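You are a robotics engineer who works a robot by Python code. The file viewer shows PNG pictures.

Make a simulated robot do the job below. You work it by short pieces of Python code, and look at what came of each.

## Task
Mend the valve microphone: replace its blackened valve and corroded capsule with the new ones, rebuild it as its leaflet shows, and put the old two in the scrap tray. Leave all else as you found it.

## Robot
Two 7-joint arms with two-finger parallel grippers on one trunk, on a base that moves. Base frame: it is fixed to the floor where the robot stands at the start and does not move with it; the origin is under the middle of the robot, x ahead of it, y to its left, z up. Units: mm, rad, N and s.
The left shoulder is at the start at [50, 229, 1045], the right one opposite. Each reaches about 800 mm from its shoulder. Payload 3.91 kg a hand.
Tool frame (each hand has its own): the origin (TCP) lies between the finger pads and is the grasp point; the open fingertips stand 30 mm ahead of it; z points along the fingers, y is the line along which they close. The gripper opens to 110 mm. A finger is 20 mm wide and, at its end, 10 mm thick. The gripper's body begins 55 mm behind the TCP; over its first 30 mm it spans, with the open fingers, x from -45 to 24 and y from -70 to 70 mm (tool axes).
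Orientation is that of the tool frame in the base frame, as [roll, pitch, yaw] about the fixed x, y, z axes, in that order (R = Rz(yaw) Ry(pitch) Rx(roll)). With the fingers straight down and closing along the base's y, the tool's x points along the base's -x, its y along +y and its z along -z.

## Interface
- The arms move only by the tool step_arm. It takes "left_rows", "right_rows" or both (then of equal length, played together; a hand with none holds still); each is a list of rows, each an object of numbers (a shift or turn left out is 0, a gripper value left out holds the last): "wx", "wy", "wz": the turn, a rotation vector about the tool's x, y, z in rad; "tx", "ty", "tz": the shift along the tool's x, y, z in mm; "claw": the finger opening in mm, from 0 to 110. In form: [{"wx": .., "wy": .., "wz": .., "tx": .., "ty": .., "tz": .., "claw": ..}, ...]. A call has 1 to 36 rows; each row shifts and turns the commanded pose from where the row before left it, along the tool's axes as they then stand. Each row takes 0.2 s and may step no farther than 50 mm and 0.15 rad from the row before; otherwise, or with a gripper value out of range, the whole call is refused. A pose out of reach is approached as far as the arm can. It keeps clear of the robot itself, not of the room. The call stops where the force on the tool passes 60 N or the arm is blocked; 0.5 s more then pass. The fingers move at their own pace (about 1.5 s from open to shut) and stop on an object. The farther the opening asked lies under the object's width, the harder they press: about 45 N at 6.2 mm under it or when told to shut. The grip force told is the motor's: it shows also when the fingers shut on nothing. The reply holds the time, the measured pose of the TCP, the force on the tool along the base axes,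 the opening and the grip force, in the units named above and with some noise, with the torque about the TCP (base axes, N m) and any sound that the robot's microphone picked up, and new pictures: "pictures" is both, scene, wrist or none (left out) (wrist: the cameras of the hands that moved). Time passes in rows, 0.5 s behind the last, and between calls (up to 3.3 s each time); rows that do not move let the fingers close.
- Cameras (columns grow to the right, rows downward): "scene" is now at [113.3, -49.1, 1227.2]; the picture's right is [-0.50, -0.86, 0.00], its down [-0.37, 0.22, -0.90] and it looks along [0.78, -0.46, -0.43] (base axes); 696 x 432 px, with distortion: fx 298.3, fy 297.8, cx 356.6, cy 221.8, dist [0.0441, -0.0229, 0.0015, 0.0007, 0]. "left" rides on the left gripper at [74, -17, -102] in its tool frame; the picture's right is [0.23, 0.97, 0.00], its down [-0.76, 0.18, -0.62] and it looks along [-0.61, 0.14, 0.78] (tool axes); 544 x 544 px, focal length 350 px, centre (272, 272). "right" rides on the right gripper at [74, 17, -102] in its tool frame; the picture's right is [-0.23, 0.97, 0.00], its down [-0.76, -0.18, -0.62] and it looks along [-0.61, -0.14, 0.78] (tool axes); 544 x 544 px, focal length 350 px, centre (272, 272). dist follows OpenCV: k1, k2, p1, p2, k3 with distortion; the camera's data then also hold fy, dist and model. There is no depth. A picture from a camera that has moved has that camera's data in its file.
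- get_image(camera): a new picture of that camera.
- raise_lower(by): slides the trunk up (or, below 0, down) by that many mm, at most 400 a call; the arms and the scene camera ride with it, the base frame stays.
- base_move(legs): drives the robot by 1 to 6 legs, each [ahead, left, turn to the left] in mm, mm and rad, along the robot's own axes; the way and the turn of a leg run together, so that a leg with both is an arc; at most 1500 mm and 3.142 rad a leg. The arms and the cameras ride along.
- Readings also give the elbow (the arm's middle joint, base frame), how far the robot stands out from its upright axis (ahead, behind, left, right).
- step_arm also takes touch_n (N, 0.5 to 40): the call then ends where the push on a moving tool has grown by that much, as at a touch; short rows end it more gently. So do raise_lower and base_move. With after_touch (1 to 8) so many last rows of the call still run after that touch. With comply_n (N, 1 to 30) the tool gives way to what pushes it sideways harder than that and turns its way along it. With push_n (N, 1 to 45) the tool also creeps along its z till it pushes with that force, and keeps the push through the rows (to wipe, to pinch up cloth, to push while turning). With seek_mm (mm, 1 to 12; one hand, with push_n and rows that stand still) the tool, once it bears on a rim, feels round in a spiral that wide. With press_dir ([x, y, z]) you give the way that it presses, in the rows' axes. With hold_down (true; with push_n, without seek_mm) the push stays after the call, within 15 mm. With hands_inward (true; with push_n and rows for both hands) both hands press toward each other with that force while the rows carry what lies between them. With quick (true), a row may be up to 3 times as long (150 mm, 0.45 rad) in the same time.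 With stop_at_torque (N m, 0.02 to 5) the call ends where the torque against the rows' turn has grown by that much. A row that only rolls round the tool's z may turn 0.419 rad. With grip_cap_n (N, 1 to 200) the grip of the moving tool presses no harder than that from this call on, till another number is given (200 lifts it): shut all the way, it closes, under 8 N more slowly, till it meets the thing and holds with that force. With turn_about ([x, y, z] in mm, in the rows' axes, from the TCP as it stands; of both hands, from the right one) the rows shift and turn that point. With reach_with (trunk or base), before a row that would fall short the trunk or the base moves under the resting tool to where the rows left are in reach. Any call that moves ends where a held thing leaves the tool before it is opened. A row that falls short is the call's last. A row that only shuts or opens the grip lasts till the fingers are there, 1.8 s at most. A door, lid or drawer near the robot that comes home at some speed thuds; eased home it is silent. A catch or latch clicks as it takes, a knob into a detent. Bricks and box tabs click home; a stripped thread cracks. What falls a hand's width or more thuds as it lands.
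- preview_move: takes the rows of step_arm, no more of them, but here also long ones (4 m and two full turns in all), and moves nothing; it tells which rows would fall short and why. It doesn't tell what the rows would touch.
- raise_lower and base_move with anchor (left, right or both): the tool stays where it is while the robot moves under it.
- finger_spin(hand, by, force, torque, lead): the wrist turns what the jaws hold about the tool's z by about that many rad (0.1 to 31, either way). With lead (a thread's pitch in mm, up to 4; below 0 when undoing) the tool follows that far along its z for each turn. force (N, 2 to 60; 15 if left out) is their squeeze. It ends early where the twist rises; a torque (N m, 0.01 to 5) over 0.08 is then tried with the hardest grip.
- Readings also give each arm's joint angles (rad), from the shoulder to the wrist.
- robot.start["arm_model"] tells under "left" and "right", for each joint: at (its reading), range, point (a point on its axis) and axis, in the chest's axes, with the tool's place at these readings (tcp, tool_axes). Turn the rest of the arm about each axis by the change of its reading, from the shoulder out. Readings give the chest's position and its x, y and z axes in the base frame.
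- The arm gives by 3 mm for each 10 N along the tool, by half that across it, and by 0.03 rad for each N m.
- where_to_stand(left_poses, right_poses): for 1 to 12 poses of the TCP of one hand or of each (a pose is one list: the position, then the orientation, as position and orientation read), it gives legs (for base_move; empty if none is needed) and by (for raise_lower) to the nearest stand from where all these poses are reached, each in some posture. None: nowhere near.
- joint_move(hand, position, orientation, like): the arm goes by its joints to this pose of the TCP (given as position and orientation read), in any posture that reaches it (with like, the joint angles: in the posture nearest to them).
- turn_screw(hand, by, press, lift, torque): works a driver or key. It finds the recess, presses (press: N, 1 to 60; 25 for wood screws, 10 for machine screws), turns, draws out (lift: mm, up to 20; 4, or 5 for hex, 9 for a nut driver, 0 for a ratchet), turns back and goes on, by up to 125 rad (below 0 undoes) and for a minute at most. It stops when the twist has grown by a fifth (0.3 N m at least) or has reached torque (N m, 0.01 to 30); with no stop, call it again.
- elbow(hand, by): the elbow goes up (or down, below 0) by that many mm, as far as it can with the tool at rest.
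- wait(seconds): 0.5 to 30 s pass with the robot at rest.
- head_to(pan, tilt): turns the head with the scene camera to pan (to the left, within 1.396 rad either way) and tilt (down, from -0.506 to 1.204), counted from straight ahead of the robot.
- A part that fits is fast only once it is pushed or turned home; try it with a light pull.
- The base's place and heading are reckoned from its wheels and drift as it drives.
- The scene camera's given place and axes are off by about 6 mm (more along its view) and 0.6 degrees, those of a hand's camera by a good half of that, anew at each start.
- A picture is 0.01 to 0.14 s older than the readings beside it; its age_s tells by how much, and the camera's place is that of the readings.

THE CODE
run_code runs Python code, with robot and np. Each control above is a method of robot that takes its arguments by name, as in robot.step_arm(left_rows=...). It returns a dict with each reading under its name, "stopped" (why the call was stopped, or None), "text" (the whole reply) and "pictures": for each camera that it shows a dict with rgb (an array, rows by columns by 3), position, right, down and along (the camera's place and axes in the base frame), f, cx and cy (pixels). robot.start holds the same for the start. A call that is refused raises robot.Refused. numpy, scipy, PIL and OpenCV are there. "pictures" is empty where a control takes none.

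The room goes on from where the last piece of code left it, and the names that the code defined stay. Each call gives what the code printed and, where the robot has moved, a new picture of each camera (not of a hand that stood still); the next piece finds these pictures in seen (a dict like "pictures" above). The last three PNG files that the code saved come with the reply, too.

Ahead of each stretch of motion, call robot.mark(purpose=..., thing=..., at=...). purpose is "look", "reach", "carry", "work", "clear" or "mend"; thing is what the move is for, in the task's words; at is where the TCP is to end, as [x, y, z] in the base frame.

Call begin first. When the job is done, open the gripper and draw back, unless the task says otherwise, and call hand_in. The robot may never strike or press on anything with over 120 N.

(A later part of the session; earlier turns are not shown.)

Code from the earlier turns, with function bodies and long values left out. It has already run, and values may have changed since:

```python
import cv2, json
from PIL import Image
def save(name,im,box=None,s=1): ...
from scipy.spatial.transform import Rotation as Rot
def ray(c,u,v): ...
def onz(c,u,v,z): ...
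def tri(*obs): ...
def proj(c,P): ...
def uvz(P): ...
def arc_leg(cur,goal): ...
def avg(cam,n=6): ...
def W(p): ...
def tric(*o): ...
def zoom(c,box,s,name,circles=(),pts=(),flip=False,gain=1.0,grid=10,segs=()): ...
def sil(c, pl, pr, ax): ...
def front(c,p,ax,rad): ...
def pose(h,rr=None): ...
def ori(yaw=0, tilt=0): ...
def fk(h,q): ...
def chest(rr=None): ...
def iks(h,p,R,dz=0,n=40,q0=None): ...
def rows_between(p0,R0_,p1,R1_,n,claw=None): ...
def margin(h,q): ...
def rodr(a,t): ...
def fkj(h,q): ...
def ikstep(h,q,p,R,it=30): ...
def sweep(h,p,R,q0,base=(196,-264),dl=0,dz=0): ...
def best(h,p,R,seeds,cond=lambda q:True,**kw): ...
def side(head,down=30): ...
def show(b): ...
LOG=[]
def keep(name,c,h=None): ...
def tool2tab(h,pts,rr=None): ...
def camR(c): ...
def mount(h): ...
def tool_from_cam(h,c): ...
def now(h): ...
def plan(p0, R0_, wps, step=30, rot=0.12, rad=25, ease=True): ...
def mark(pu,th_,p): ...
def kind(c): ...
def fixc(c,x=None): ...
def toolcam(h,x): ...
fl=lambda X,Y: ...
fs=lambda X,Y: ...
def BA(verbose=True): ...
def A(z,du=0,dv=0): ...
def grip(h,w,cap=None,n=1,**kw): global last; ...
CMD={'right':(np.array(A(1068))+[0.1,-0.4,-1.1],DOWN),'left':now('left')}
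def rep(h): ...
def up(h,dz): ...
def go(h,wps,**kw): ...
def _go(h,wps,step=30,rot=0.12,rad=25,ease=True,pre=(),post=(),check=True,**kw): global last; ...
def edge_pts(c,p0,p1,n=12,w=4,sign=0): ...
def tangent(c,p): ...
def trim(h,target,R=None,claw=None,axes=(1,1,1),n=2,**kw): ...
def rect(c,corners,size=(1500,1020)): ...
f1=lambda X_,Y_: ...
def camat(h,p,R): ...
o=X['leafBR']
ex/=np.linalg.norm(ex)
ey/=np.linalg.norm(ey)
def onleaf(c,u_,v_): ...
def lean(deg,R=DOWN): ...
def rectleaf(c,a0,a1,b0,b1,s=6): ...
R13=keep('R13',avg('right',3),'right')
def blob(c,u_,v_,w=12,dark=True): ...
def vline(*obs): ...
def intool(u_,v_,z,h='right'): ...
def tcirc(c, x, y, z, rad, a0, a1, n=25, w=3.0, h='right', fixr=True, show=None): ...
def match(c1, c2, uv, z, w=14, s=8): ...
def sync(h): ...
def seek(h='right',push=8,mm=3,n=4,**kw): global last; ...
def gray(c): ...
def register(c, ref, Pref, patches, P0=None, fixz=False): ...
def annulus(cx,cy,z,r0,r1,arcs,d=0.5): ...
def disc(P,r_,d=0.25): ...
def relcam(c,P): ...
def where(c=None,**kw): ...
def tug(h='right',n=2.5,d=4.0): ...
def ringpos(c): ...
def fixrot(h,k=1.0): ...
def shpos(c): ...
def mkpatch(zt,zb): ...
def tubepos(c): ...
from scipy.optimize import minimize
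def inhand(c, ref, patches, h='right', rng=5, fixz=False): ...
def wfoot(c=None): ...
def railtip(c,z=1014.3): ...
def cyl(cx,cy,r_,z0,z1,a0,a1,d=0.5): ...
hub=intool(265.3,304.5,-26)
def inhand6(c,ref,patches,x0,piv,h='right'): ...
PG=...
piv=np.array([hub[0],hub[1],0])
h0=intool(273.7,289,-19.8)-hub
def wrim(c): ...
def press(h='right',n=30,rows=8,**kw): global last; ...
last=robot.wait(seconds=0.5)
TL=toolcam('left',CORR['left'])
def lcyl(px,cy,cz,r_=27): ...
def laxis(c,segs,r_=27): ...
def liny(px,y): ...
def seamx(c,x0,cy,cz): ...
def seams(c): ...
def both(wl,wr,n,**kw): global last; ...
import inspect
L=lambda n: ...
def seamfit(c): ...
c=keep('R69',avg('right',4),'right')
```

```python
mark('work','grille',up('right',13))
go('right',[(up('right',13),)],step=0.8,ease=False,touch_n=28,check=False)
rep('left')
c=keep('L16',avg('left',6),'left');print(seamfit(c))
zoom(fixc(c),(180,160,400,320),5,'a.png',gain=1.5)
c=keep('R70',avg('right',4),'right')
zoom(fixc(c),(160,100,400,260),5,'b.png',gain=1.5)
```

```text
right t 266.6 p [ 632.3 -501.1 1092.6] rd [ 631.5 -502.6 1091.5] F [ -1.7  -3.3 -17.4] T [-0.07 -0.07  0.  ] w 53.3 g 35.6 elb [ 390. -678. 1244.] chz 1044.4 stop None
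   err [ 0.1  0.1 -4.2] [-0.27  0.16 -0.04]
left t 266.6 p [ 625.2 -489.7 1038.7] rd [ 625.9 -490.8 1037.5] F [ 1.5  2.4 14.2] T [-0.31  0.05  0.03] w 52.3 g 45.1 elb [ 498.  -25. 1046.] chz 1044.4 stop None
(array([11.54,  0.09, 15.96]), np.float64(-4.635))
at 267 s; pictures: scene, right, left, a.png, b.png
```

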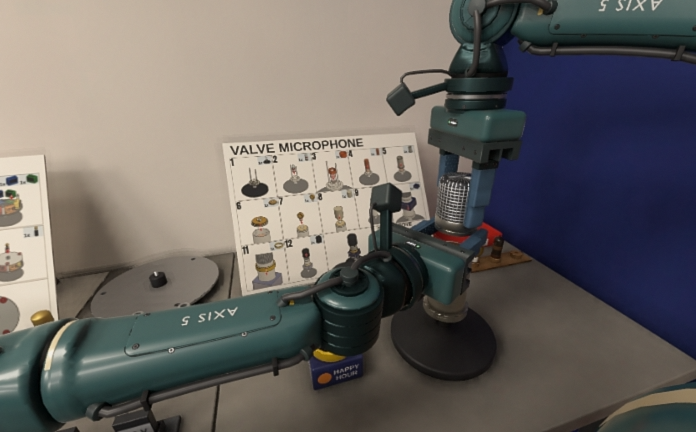

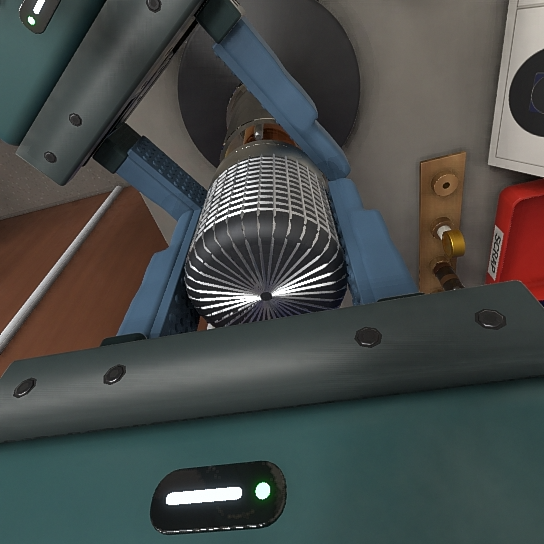

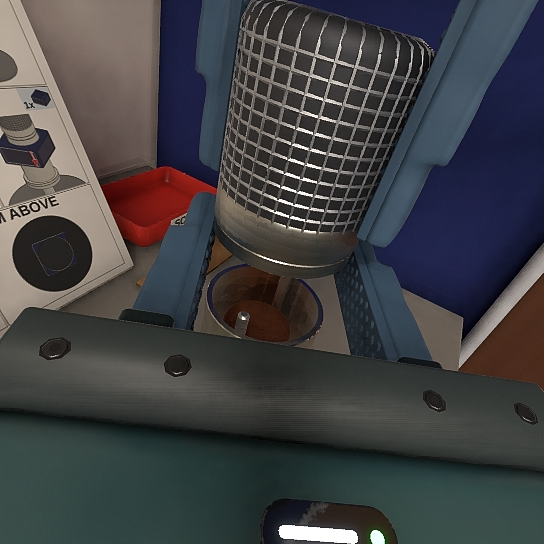

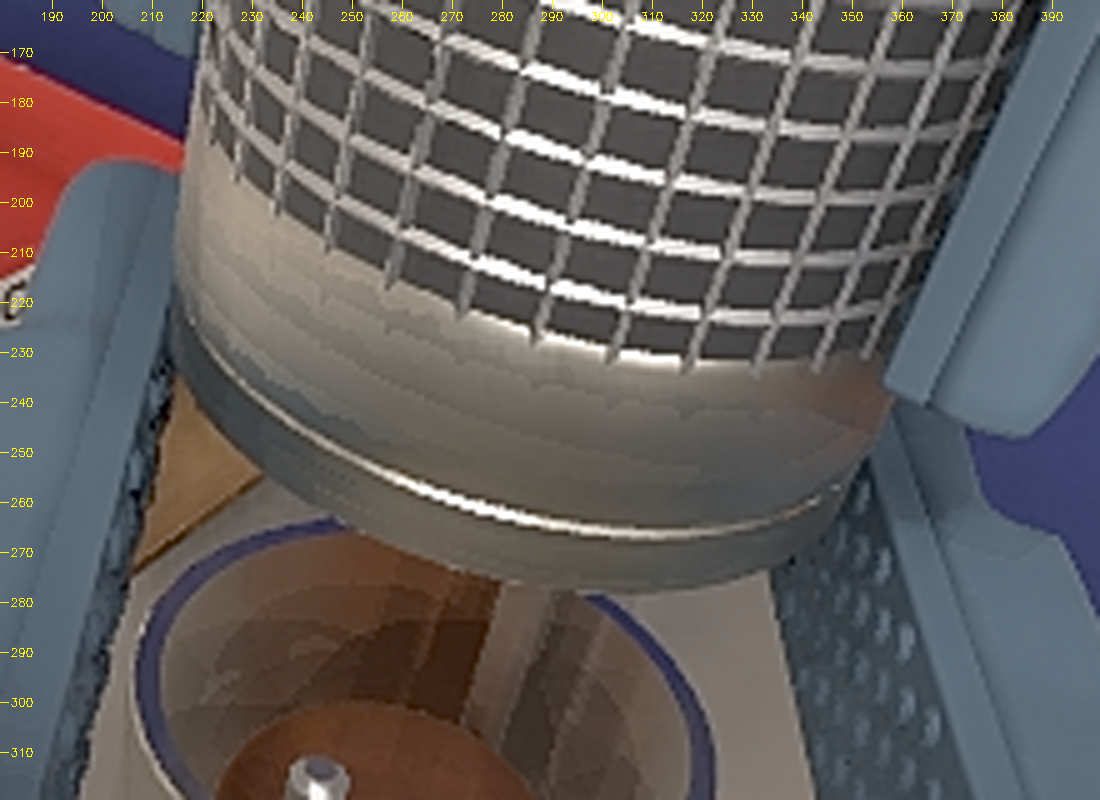

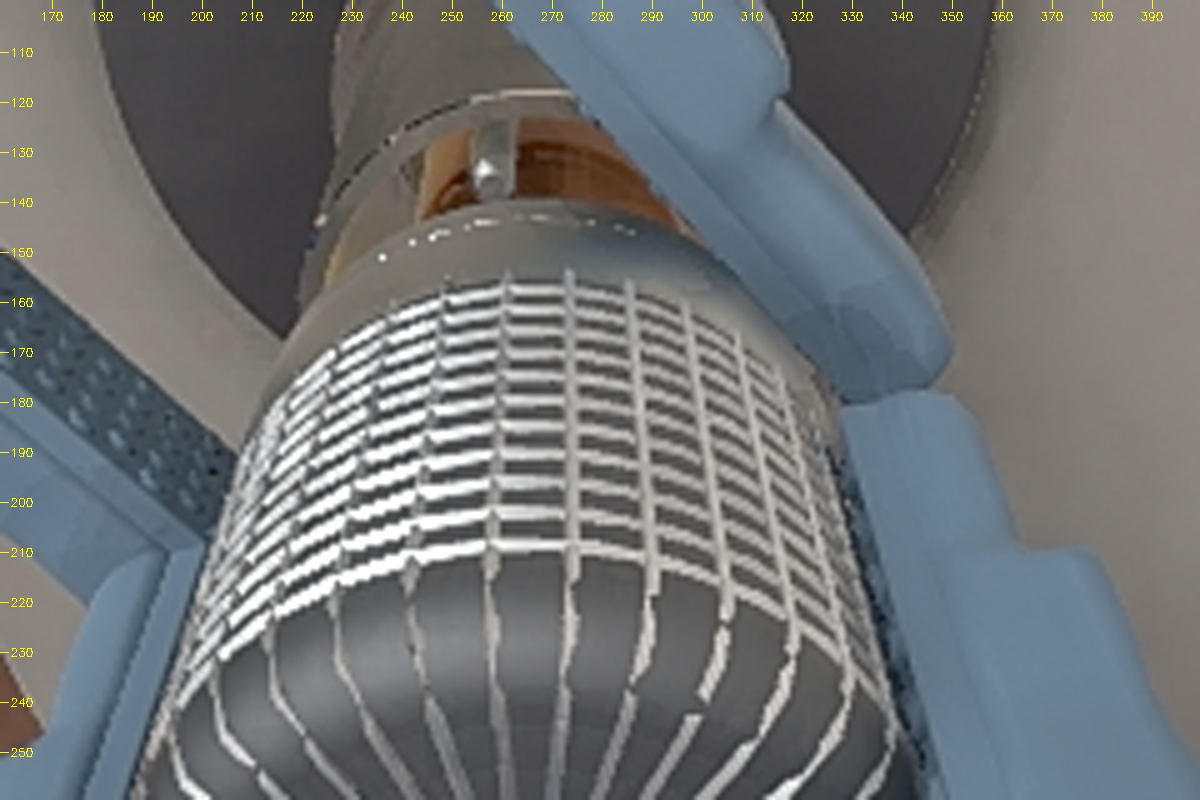

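```python
mark('work','grille',up('right',10))
go('right',[(up('right',10),)],step=0.8,ease=False,touch_n=14,check=False)
rep('left')
c=keep('L17',avg('left',6),'left');print(seamfit(c))
zoom(fixc(c),(180,160,400,320),5,'a.png',gain=1.5)
c=keep('R71',avg('right',4),'right')
zoom(fixc(c),(160,100,400,260),5,'b.png',gain=1.5)
```

```text
right t 269.8 p [ 629.8 -501.2 1100.3] rd [ 629.8 -501.8 1099.2] F [ 0.2 -0.6 -2.2] T [-0.01  0.08 -0.04] w 53.3 g 35.2 elb [ 388. -681. 1251.] chz 1044.4 stop stopped in row 13 (right hand): the force on the tool changed by as much as was asked; the commanded pose now lies on the row's line, as far along as the tool got
   > stopped in row 13 (right hand): the force on the tool changed by as much as was asked; the commanded pose now lies on the row's line, as far along as the tool got
left t 269.8 p [ 624.  -490.5 1040.4] rd [ 624.3 -491.7 1041.2] F [1.5 0.9 0.3] T [ 0.   -0.04 -0.01] w 52.6 g 45.1 elb [ 498.  -25. 1046.] chz 1044.4 stop stopped in row 13 (right hand): the force on the tool changed by as much as was asked; the commanded pose now lies on the row's line, as far along as the tool got
   > stopped in row 13 (right hand): the force on the tool changed by as much as was asked; the commanded pose now lies on the row's line, as far along as the tool got
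(array([11.17,  0.49, 16.99]), np.float64(-4.591))
at 270 s; pictures: scene, right, left, a.png, b.png
```

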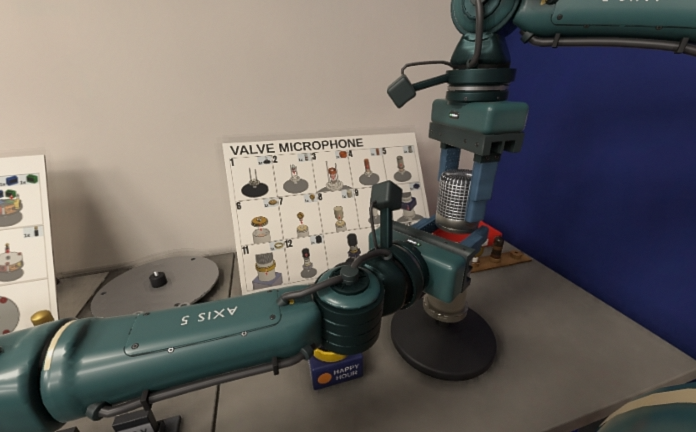

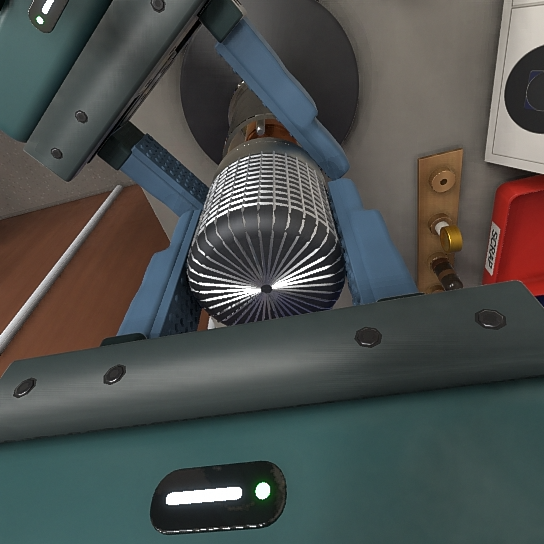

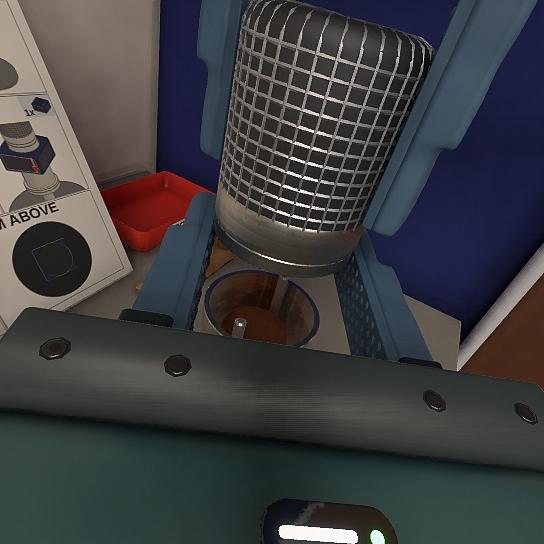

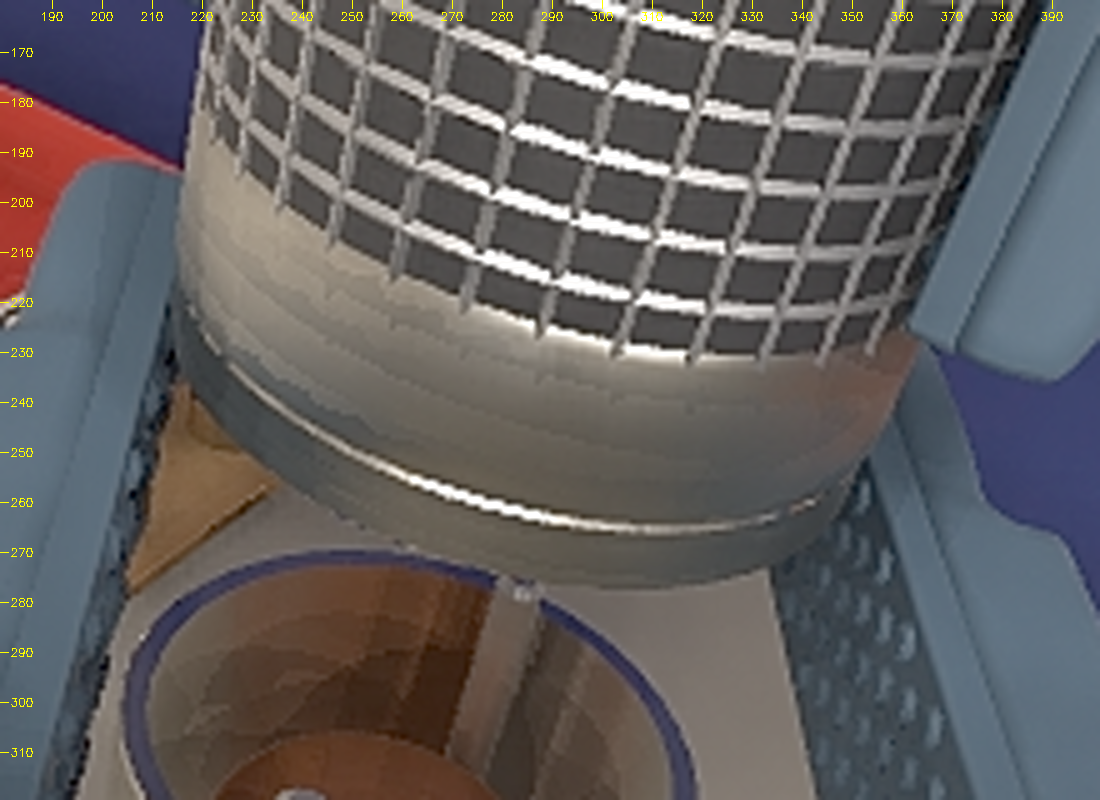

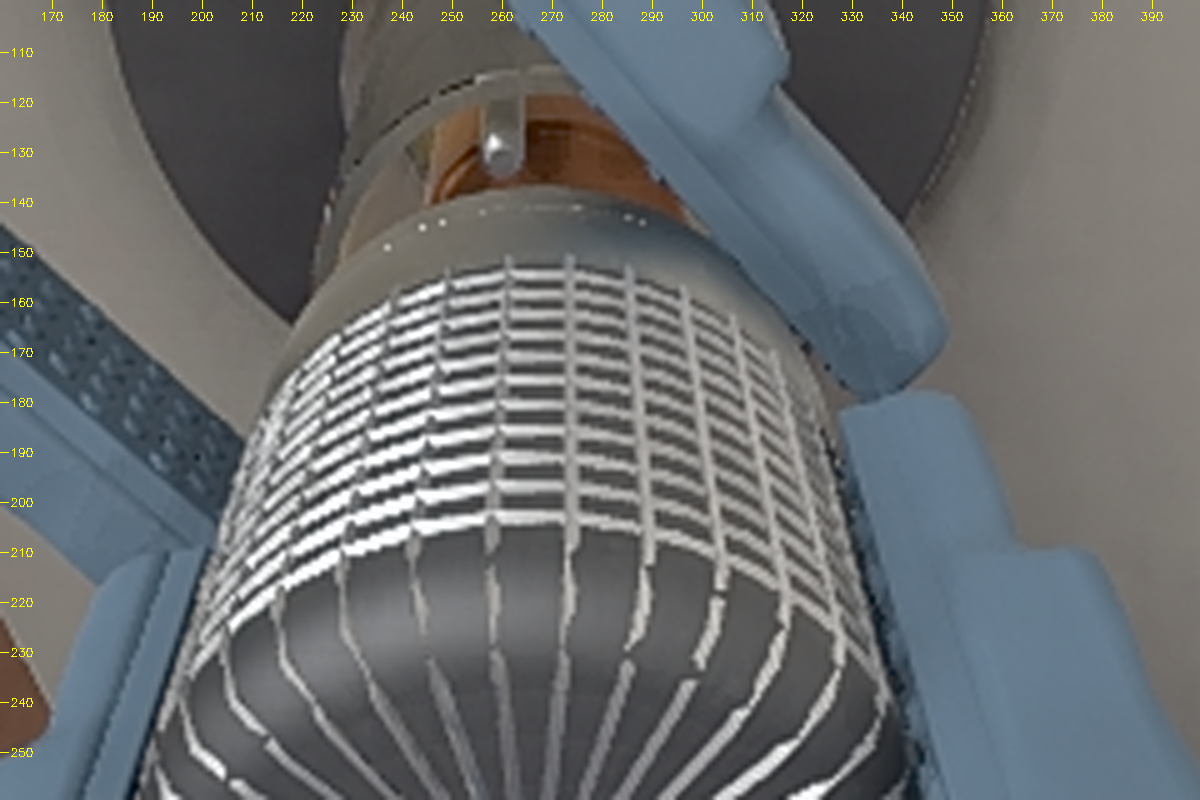

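```python
import itertools
def sheet(names,name,cols=3,sz=544):
    ims=[cv2.resize(L(n)['rgb'],(sz,int(sz*L(n)['rgb'].shape[0]/L(n)['rgb'].shape[1]))) for n in names]
    H=max(i.shape[0] for i in ims);rows=[]
    ims=[cv2.putText(np.pad(i,((0,H-i.shape[0]),(0,0),(0,0))),n,(5,20),0,0.7,(255,255,0),2) for i,n in zip(ims,names)]
    while len(ims)%cols: ims.append(np.zeros_like(ims[0]))
    Image.fromarray(np.vstack([np.hstack(ims[i:i+cols]) for i in range(0,len(ims),cols)])).save(name)
sheet(['R2','L2','S2','R3','R4','L3','L4','L5','L6'],'a.png',3,450)
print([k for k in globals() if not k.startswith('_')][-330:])
```

```text
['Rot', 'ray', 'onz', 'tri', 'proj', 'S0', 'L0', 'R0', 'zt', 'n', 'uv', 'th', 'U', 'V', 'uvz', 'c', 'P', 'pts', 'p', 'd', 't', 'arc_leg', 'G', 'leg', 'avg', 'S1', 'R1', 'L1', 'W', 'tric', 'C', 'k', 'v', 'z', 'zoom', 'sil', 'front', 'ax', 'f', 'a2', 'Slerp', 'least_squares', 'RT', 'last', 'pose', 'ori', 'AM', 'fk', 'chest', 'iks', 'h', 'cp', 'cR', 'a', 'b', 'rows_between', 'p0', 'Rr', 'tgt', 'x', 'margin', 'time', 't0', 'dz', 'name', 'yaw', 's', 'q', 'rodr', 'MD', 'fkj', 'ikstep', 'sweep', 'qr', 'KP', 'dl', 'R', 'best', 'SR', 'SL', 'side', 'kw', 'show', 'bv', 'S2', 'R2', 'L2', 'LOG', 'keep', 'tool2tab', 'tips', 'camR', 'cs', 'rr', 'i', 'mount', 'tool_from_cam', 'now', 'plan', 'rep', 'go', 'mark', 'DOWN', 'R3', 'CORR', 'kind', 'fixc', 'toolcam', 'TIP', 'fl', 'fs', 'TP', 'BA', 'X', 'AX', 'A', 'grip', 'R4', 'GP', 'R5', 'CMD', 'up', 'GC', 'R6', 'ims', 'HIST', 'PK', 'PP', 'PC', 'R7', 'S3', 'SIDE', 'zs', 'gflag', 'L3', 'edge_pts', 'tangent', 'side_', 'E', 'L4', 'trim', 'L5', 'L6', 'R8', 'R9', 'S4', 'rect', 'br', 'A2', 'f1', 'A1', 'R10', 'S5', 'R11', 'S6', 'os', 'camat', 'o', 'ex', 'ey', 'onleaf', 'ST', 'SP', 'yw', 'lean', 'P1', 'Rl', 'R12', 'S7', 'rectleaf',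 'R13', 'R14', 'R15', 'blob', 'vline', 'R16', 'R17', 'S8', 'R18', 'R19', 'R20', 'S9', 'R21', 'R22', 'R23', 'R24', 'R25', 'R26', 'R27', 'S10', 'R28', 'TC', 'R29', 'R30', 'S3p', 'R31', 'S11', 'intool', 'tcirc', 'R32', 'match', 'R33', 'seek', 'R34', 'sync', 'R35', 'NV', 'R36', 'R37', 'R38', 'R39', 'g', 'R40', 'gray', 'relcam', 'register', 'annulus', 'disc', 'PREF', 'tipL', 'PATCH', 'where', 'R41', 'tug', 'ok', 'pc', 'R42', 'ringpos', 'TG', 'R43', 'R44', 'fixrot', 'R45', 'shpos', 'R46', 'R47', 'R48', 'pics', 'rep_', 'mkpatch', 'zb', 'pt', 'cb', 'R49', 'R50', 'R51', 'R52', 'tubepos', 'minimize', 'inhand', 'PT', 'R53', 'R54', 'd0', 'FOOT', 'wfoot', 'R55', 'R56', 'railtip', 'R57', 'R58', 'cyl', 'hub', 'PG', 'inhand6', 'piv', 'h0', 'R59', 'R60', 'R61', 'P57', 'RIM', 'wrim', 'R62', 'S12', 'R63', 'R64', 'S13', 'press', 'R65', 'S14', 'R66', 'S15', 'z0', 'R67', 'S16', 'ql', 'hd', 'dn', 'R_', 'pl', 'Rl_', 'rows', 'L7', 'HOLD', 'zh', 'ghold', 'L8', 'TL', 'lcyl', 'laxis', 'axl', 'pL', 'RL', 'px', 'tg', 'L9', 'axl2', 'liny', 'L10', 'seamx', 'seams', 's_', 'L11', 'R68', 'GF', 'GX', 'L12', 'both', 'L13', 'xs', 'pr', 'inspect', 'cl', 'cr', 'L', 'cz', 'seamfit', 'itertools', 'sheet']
at 270 s; pictures: a.png
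```

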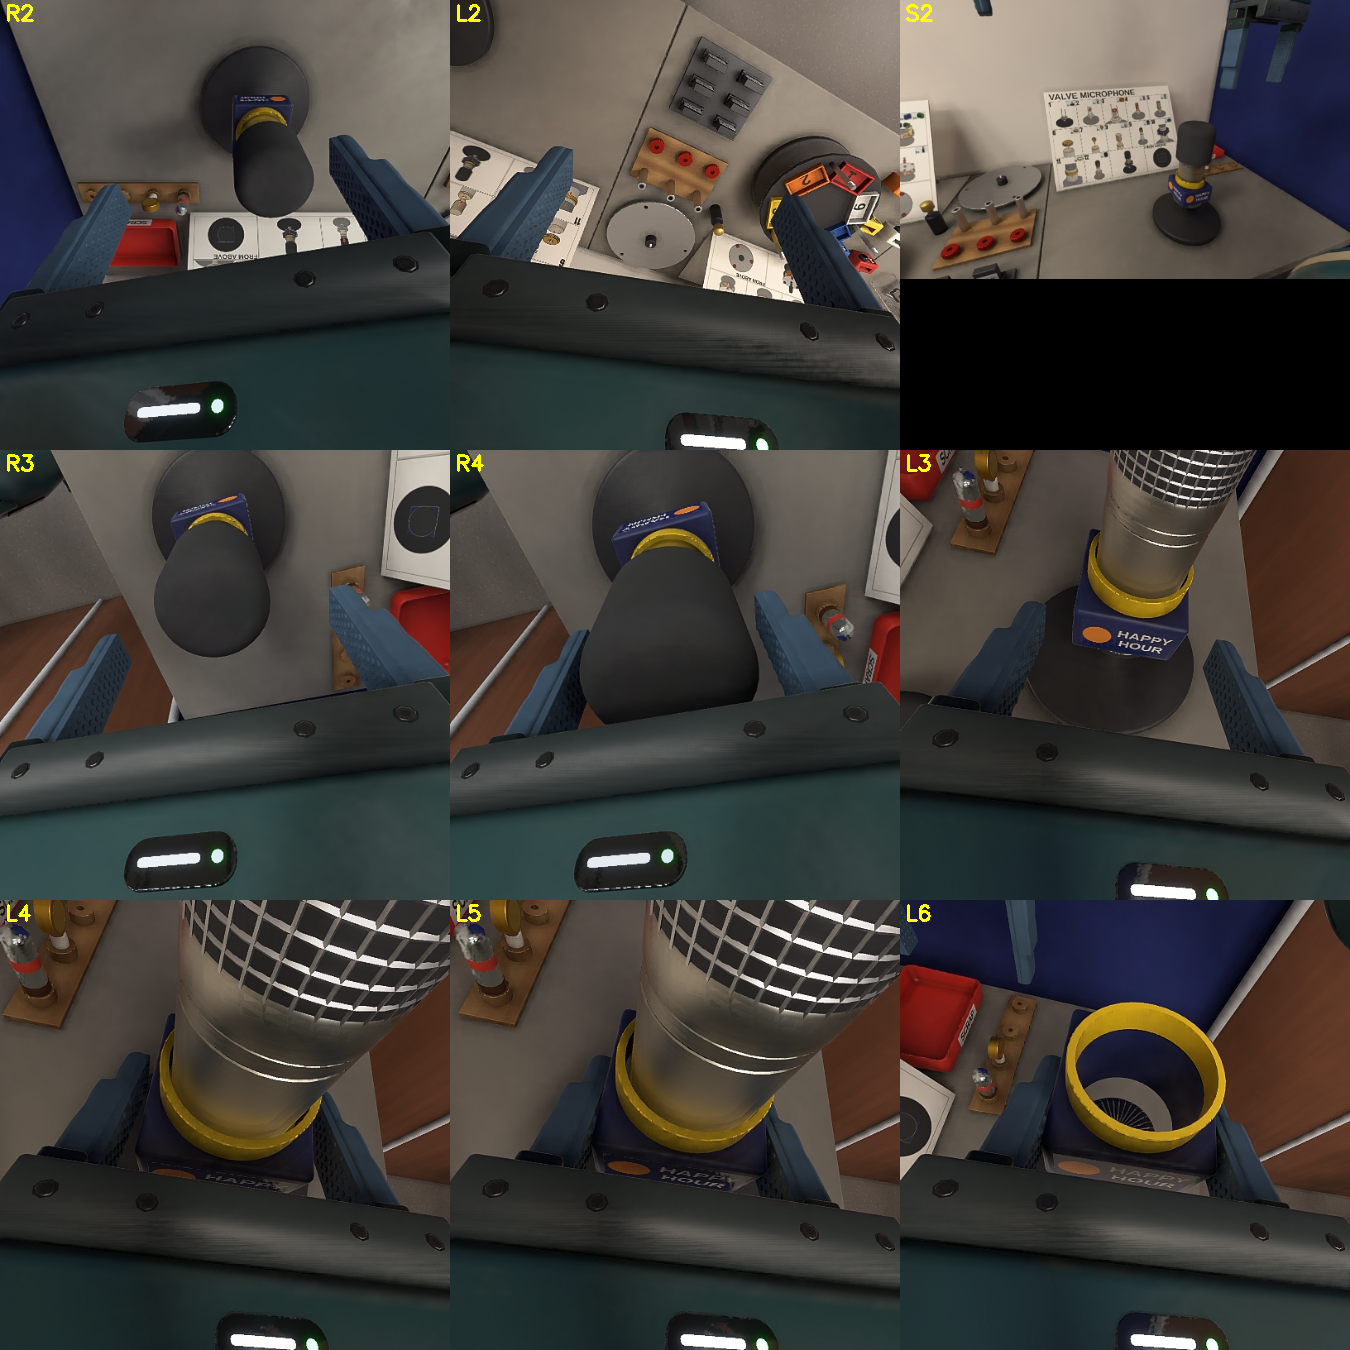

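```python
sheet(['R8','R9','R10','R11','R12','L7','L8','L9','L10','L11','L12','S7'],'a.png',4,380)
```

```text
at 270 s; pictures: a.png
```

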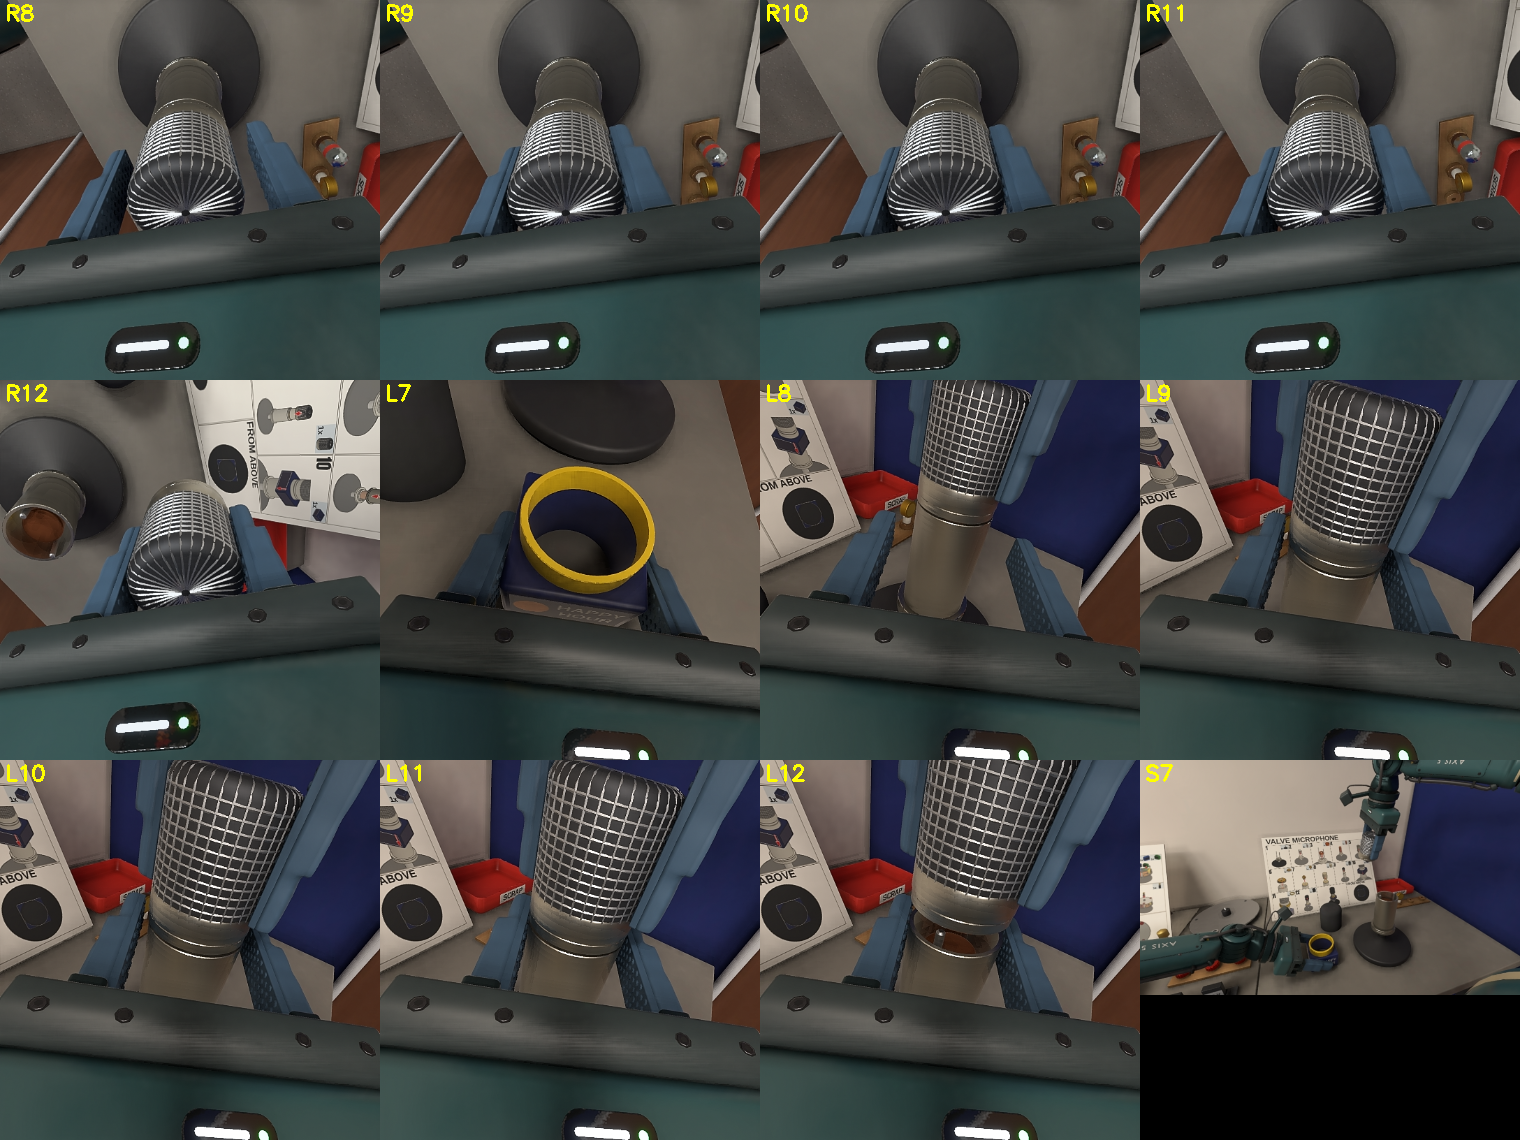

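```python
c=L('R12');im=np.rot90(c['rgb'][0:200,330:544],1)
Image.fromarray(np.ascontiguousarray(im)).resize((200*6,214*6),Image.LANCZOS).save('a.png')
cs=avg('scene',24)
Image.fromarray(cs['rgb'][185:295,230:400]).resize((170*9,110*9),Image.LANCZOS).save('b.png')
print(o,ex,ey)
```

```text
[ 832.615 -611.958  851.706] [-0.026  1.     0.013] [0.507 0.002 0.862]
at 270 s; pictures: a.png, b.png
```

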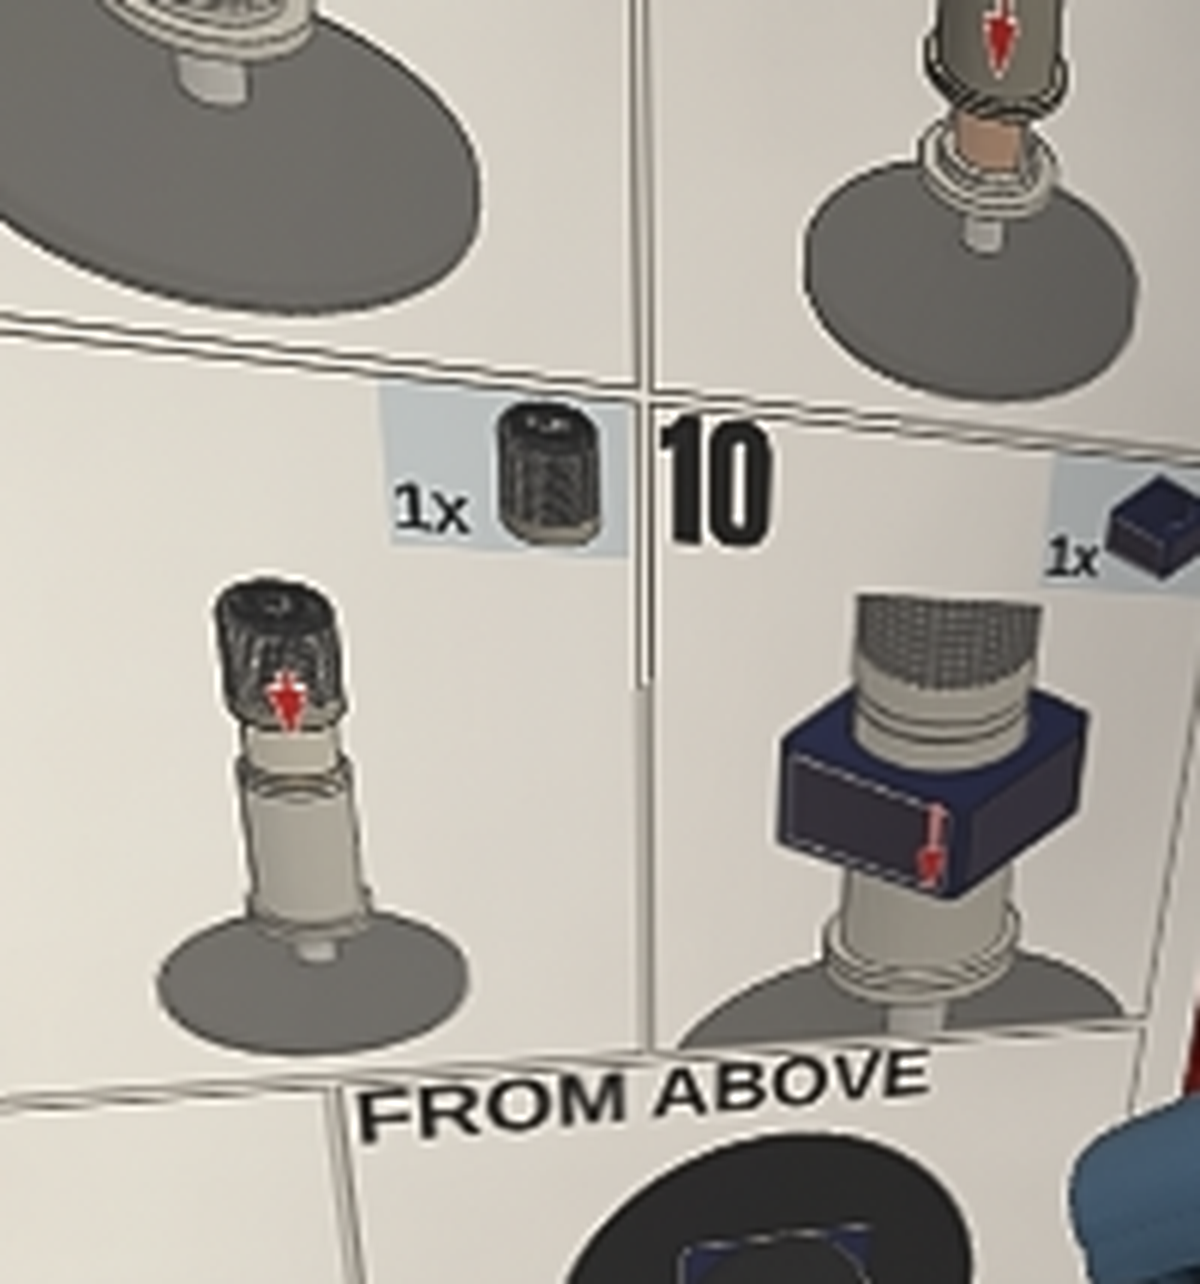

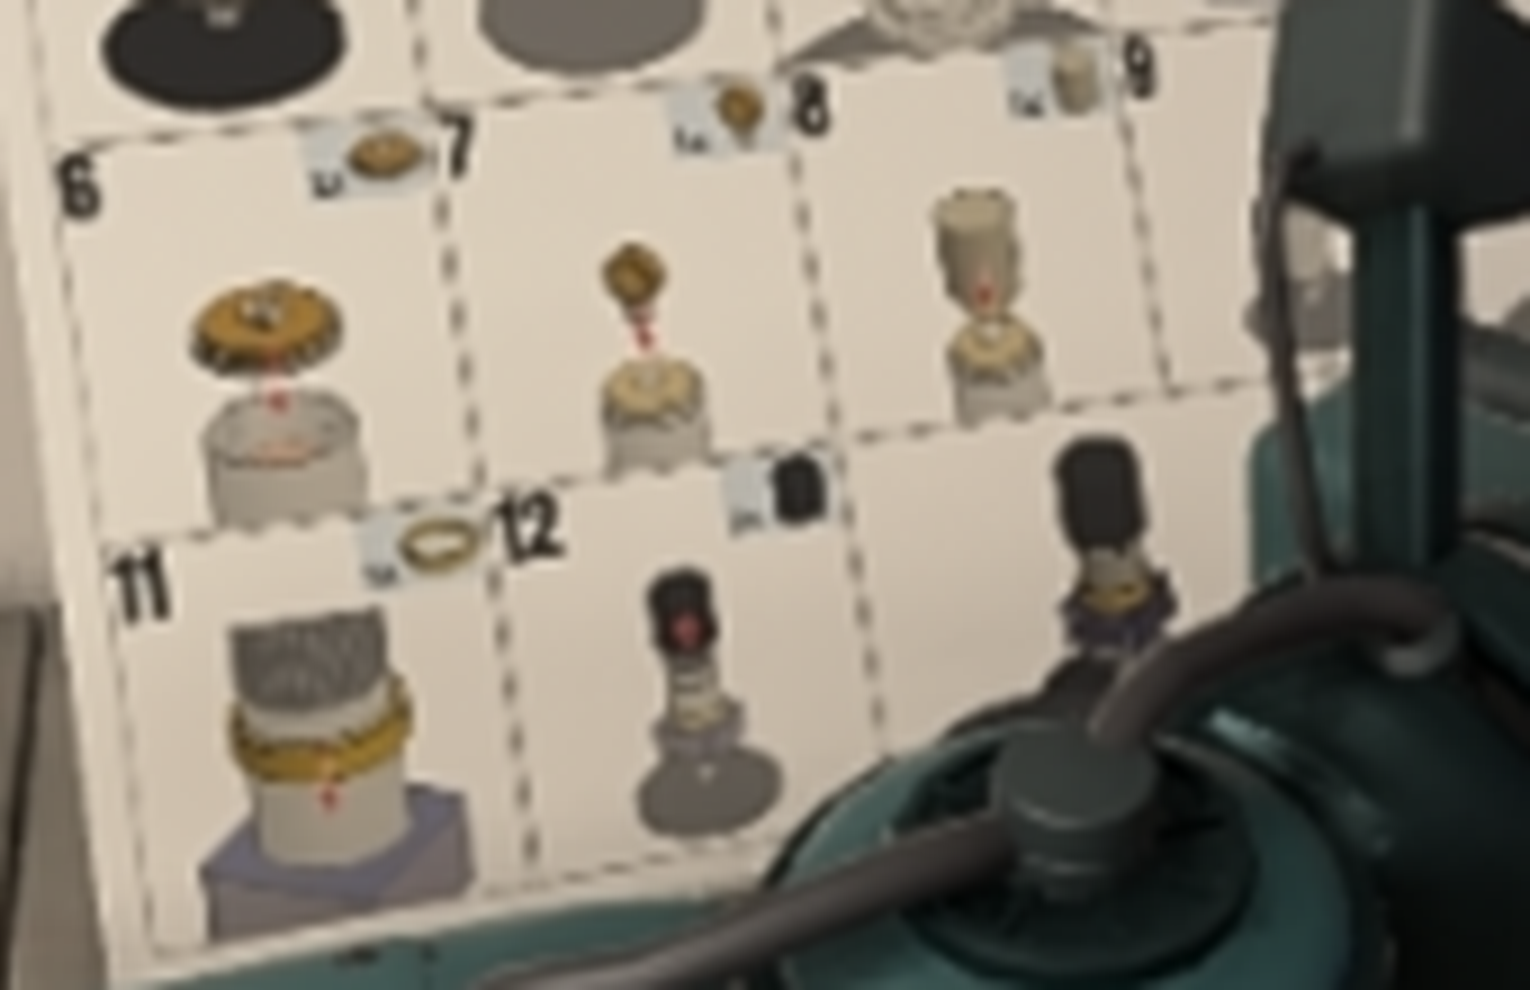

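```python
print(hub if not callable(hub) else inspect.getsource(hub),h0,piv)
c=L('R71')
x=inhand6(c,R13,PG,[0,0,8.5],piv)
x=inhand6(L('R69'),R13,PG,[0,0,3.9],piv)
print(last['right_joint angles'],last['left_joint angles'])
print([ (j['range']) for j in robot.start['arm_model']['right']['joints']] if 'joints' in robot.start['arm_model']['right'] else robot.start['arm_model']['right'])
for s_ in (-1,1):
    print(robot.preview_move(right_rows=[dict(wz=s_*0.15)]*12)['text'])
```

```text
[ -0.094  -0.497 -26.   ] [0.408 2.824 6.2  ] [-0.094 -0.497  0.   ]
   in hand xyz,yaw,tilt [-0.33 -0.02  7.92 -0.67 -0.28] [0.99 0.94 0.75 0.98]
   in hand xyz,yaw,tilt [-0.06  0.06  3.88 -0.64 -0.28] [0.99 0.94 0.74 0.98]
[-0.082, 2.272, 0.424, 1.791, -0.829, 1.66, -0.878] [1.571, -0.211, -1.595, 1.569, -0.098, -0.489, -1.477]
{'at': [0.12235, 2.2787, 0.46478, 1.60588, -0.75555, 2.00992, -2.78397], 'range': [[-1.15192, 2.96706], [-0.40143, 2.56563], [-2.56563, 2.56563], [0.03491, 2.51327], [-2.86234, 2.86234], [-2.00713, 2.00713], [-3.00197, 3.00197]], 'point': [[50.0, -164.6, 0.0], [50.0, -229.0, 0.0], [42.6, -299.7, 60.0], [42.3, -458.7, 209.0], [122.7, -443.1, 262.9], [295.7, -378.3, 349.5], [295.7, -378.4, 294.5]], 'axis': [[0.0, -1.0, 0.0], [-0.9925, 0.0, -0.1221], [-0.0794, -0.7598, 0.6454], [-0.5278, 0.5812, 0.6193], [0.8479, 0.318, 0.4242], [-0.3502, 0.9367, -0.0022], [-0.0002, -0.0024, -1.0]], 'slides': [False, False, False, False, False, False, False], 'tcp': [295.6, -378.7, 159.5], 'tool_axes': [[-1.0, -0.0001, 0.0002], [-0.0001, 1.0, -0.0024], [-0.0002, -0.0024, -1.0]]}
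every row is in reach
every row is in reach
at 270 s; pictures: scene
```

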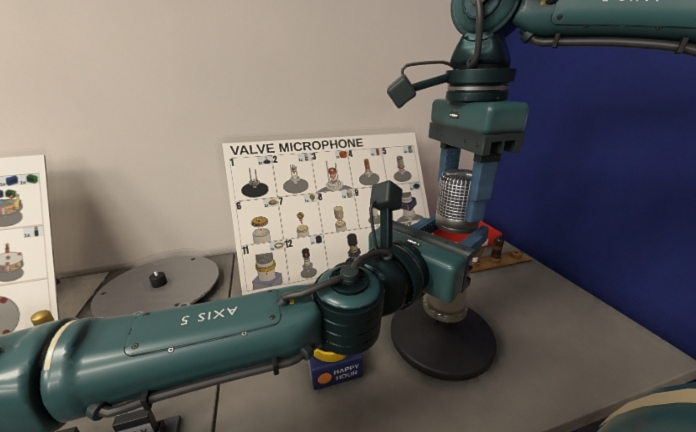

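```python
sync('left');sync('right')
mark('work','grille',CMD['right'][0])
Rb=now('right')[1]
last=robot.step_arm(right_rows=[dict(wz=-0.035)]*12+[{}],stop_at_torque=0.4)
rep('right');rep('left');sync('right')
print('turned',np.degrees(Rot.from_matrix(now('right')[1]@Rb.T).as_rotvec()).round(1))
c=keep('L18',avg('left',6),'left');print(seamfit(c))
zoom(fixc(c),(180,160,400,320),5,'a.png',gain=1.5)
c=keep('R72',avg('right',4),'right');x=inhand6(c,R13,PG,[0,0,8],piv)
```

```text
right t 273.3 p [ 631.6 -502.8 1099.8] rd [ 631.6 -501.9 1098.3] F [-3.3  0.9  1. ] T [ 0.05  0.09 -0.08] w 53.3 g 34.9 elb [ 402. -684. 1234.] chz 1044.4 stop None
left t 273.3 p [ 625.  -490.5 1039.8] rd [ 626.1 -490.7 1042.1] F [ 2.  -0.4 -1.9] T [0.06 0.12 0.12] w 52.6 g 44.8 elb [ 498.  -25. 1046.] chz 1044.4 stop None
turned [-0.1  0.3 24.4]
(array([12.15,  0.15, 15.74]), np.float64(-4.616))
   in hand xyz,yaw,tilt [-0.29  0.    7.88 -0.57 -0.19] [0.97 0.84 0.7  0.95]
at 273 s; pictures: scene, right, left, a.png
```

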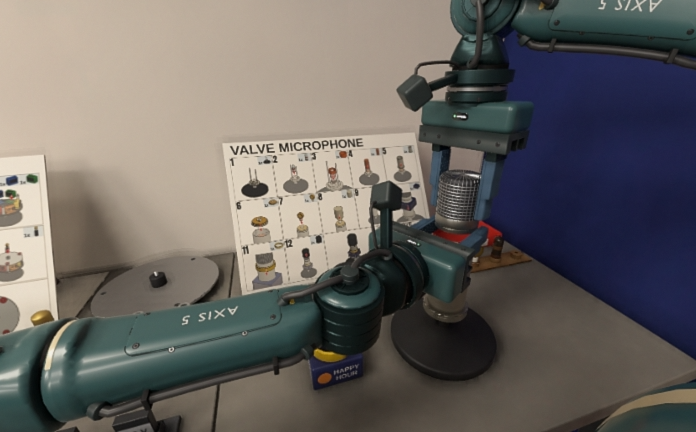

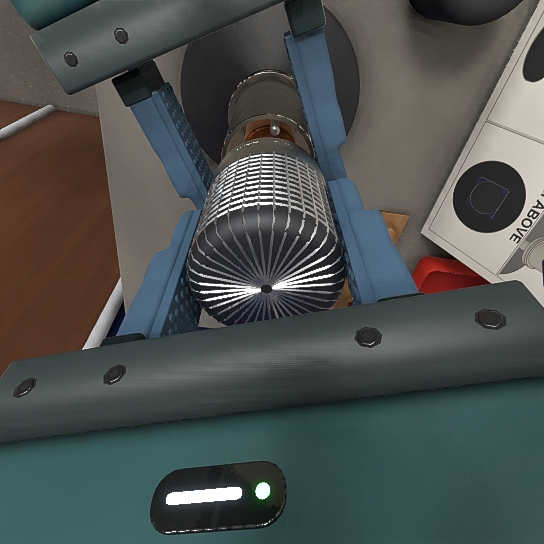

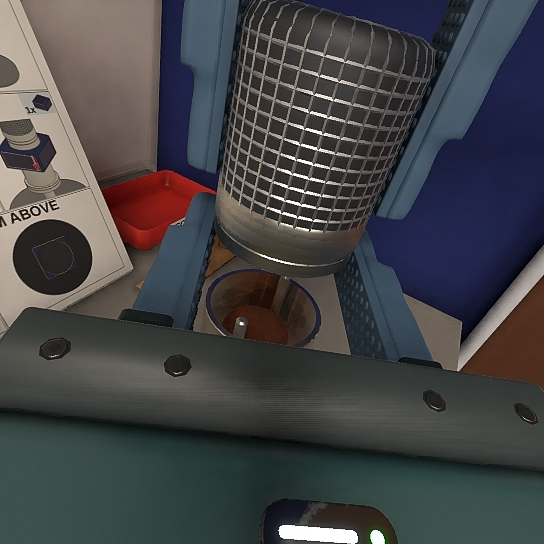

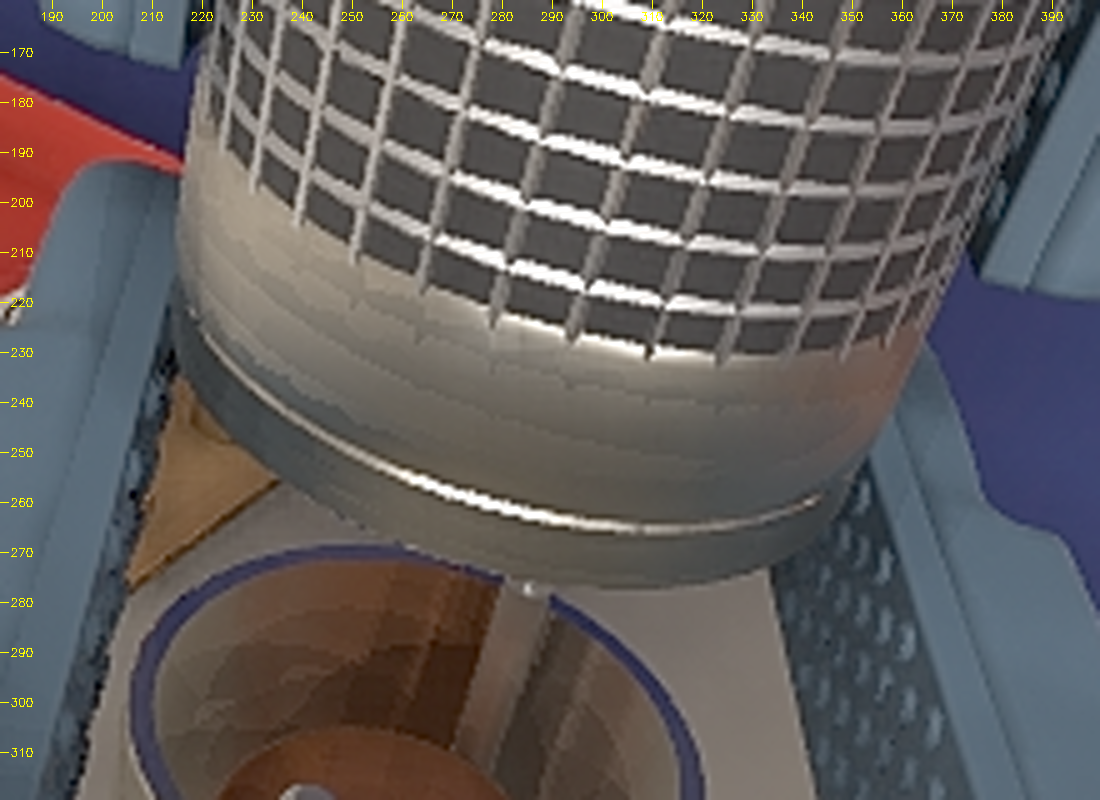

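```python
mark('work','grille',up('right',3))
last=robot.step_arm(right_rows=[dict(wz=-0.06,tz=-0.3)]*8+[dict(wz=-0.06,tz=-0.1)]*14+[{}],stop_at_torque=0.25)
rep('right');rep('left');sync('right')
print('turned',np.degrees(Rot.from_matrix(now('right')[1]@Rb.T).as_rotvec()).round(1),last['right_joint angles'])
c=keep('L19',avg('left',6),'left');print(seamfit(c))
zoom(fixc(c),(180,160,400,320),5,'a.png',gain=1.5)
c=keep('R73',avg('right',4),'right');x=inhand6(c,R13,PG,[0,0,8],piv)
```

```text
right t 278.0 p [ 632.  -501.1 1100.8] rd [ 631.4 -502.8 1099.9] F [-2.3  0.2 -5.3] T [ 0.02 -0.04  0.02] w 53.3 g 35.3 elb [ 421. -697. 1205.] chz 1044.4 stop None
left t 278.0 p [ 624.2 -490.9 1042.4] rd [ 625.5 -491.1 1043. ] F [ 0.9 -0.4  3.6] T [-0.05  0.08  0.04] w 52.6 g 45.4 elb [ 498.  -27. 1045.] chz 1044.4 stop None
turned [ -0.5   0.5 100.1] [-0.26, 2.117, 0.726, 1.784, -0.955, 1.815, -2.505]
(array([12.16,  0.17, 15.92]), np.float64(-4.673))
   in hand xyz,yaw,tilt [-0.32  0.12  7.86 -0.75 -0.24] [ 0.64 -0.14  0.08  0.73]
at 278 s; pictures: scene, right, left, a.png
```

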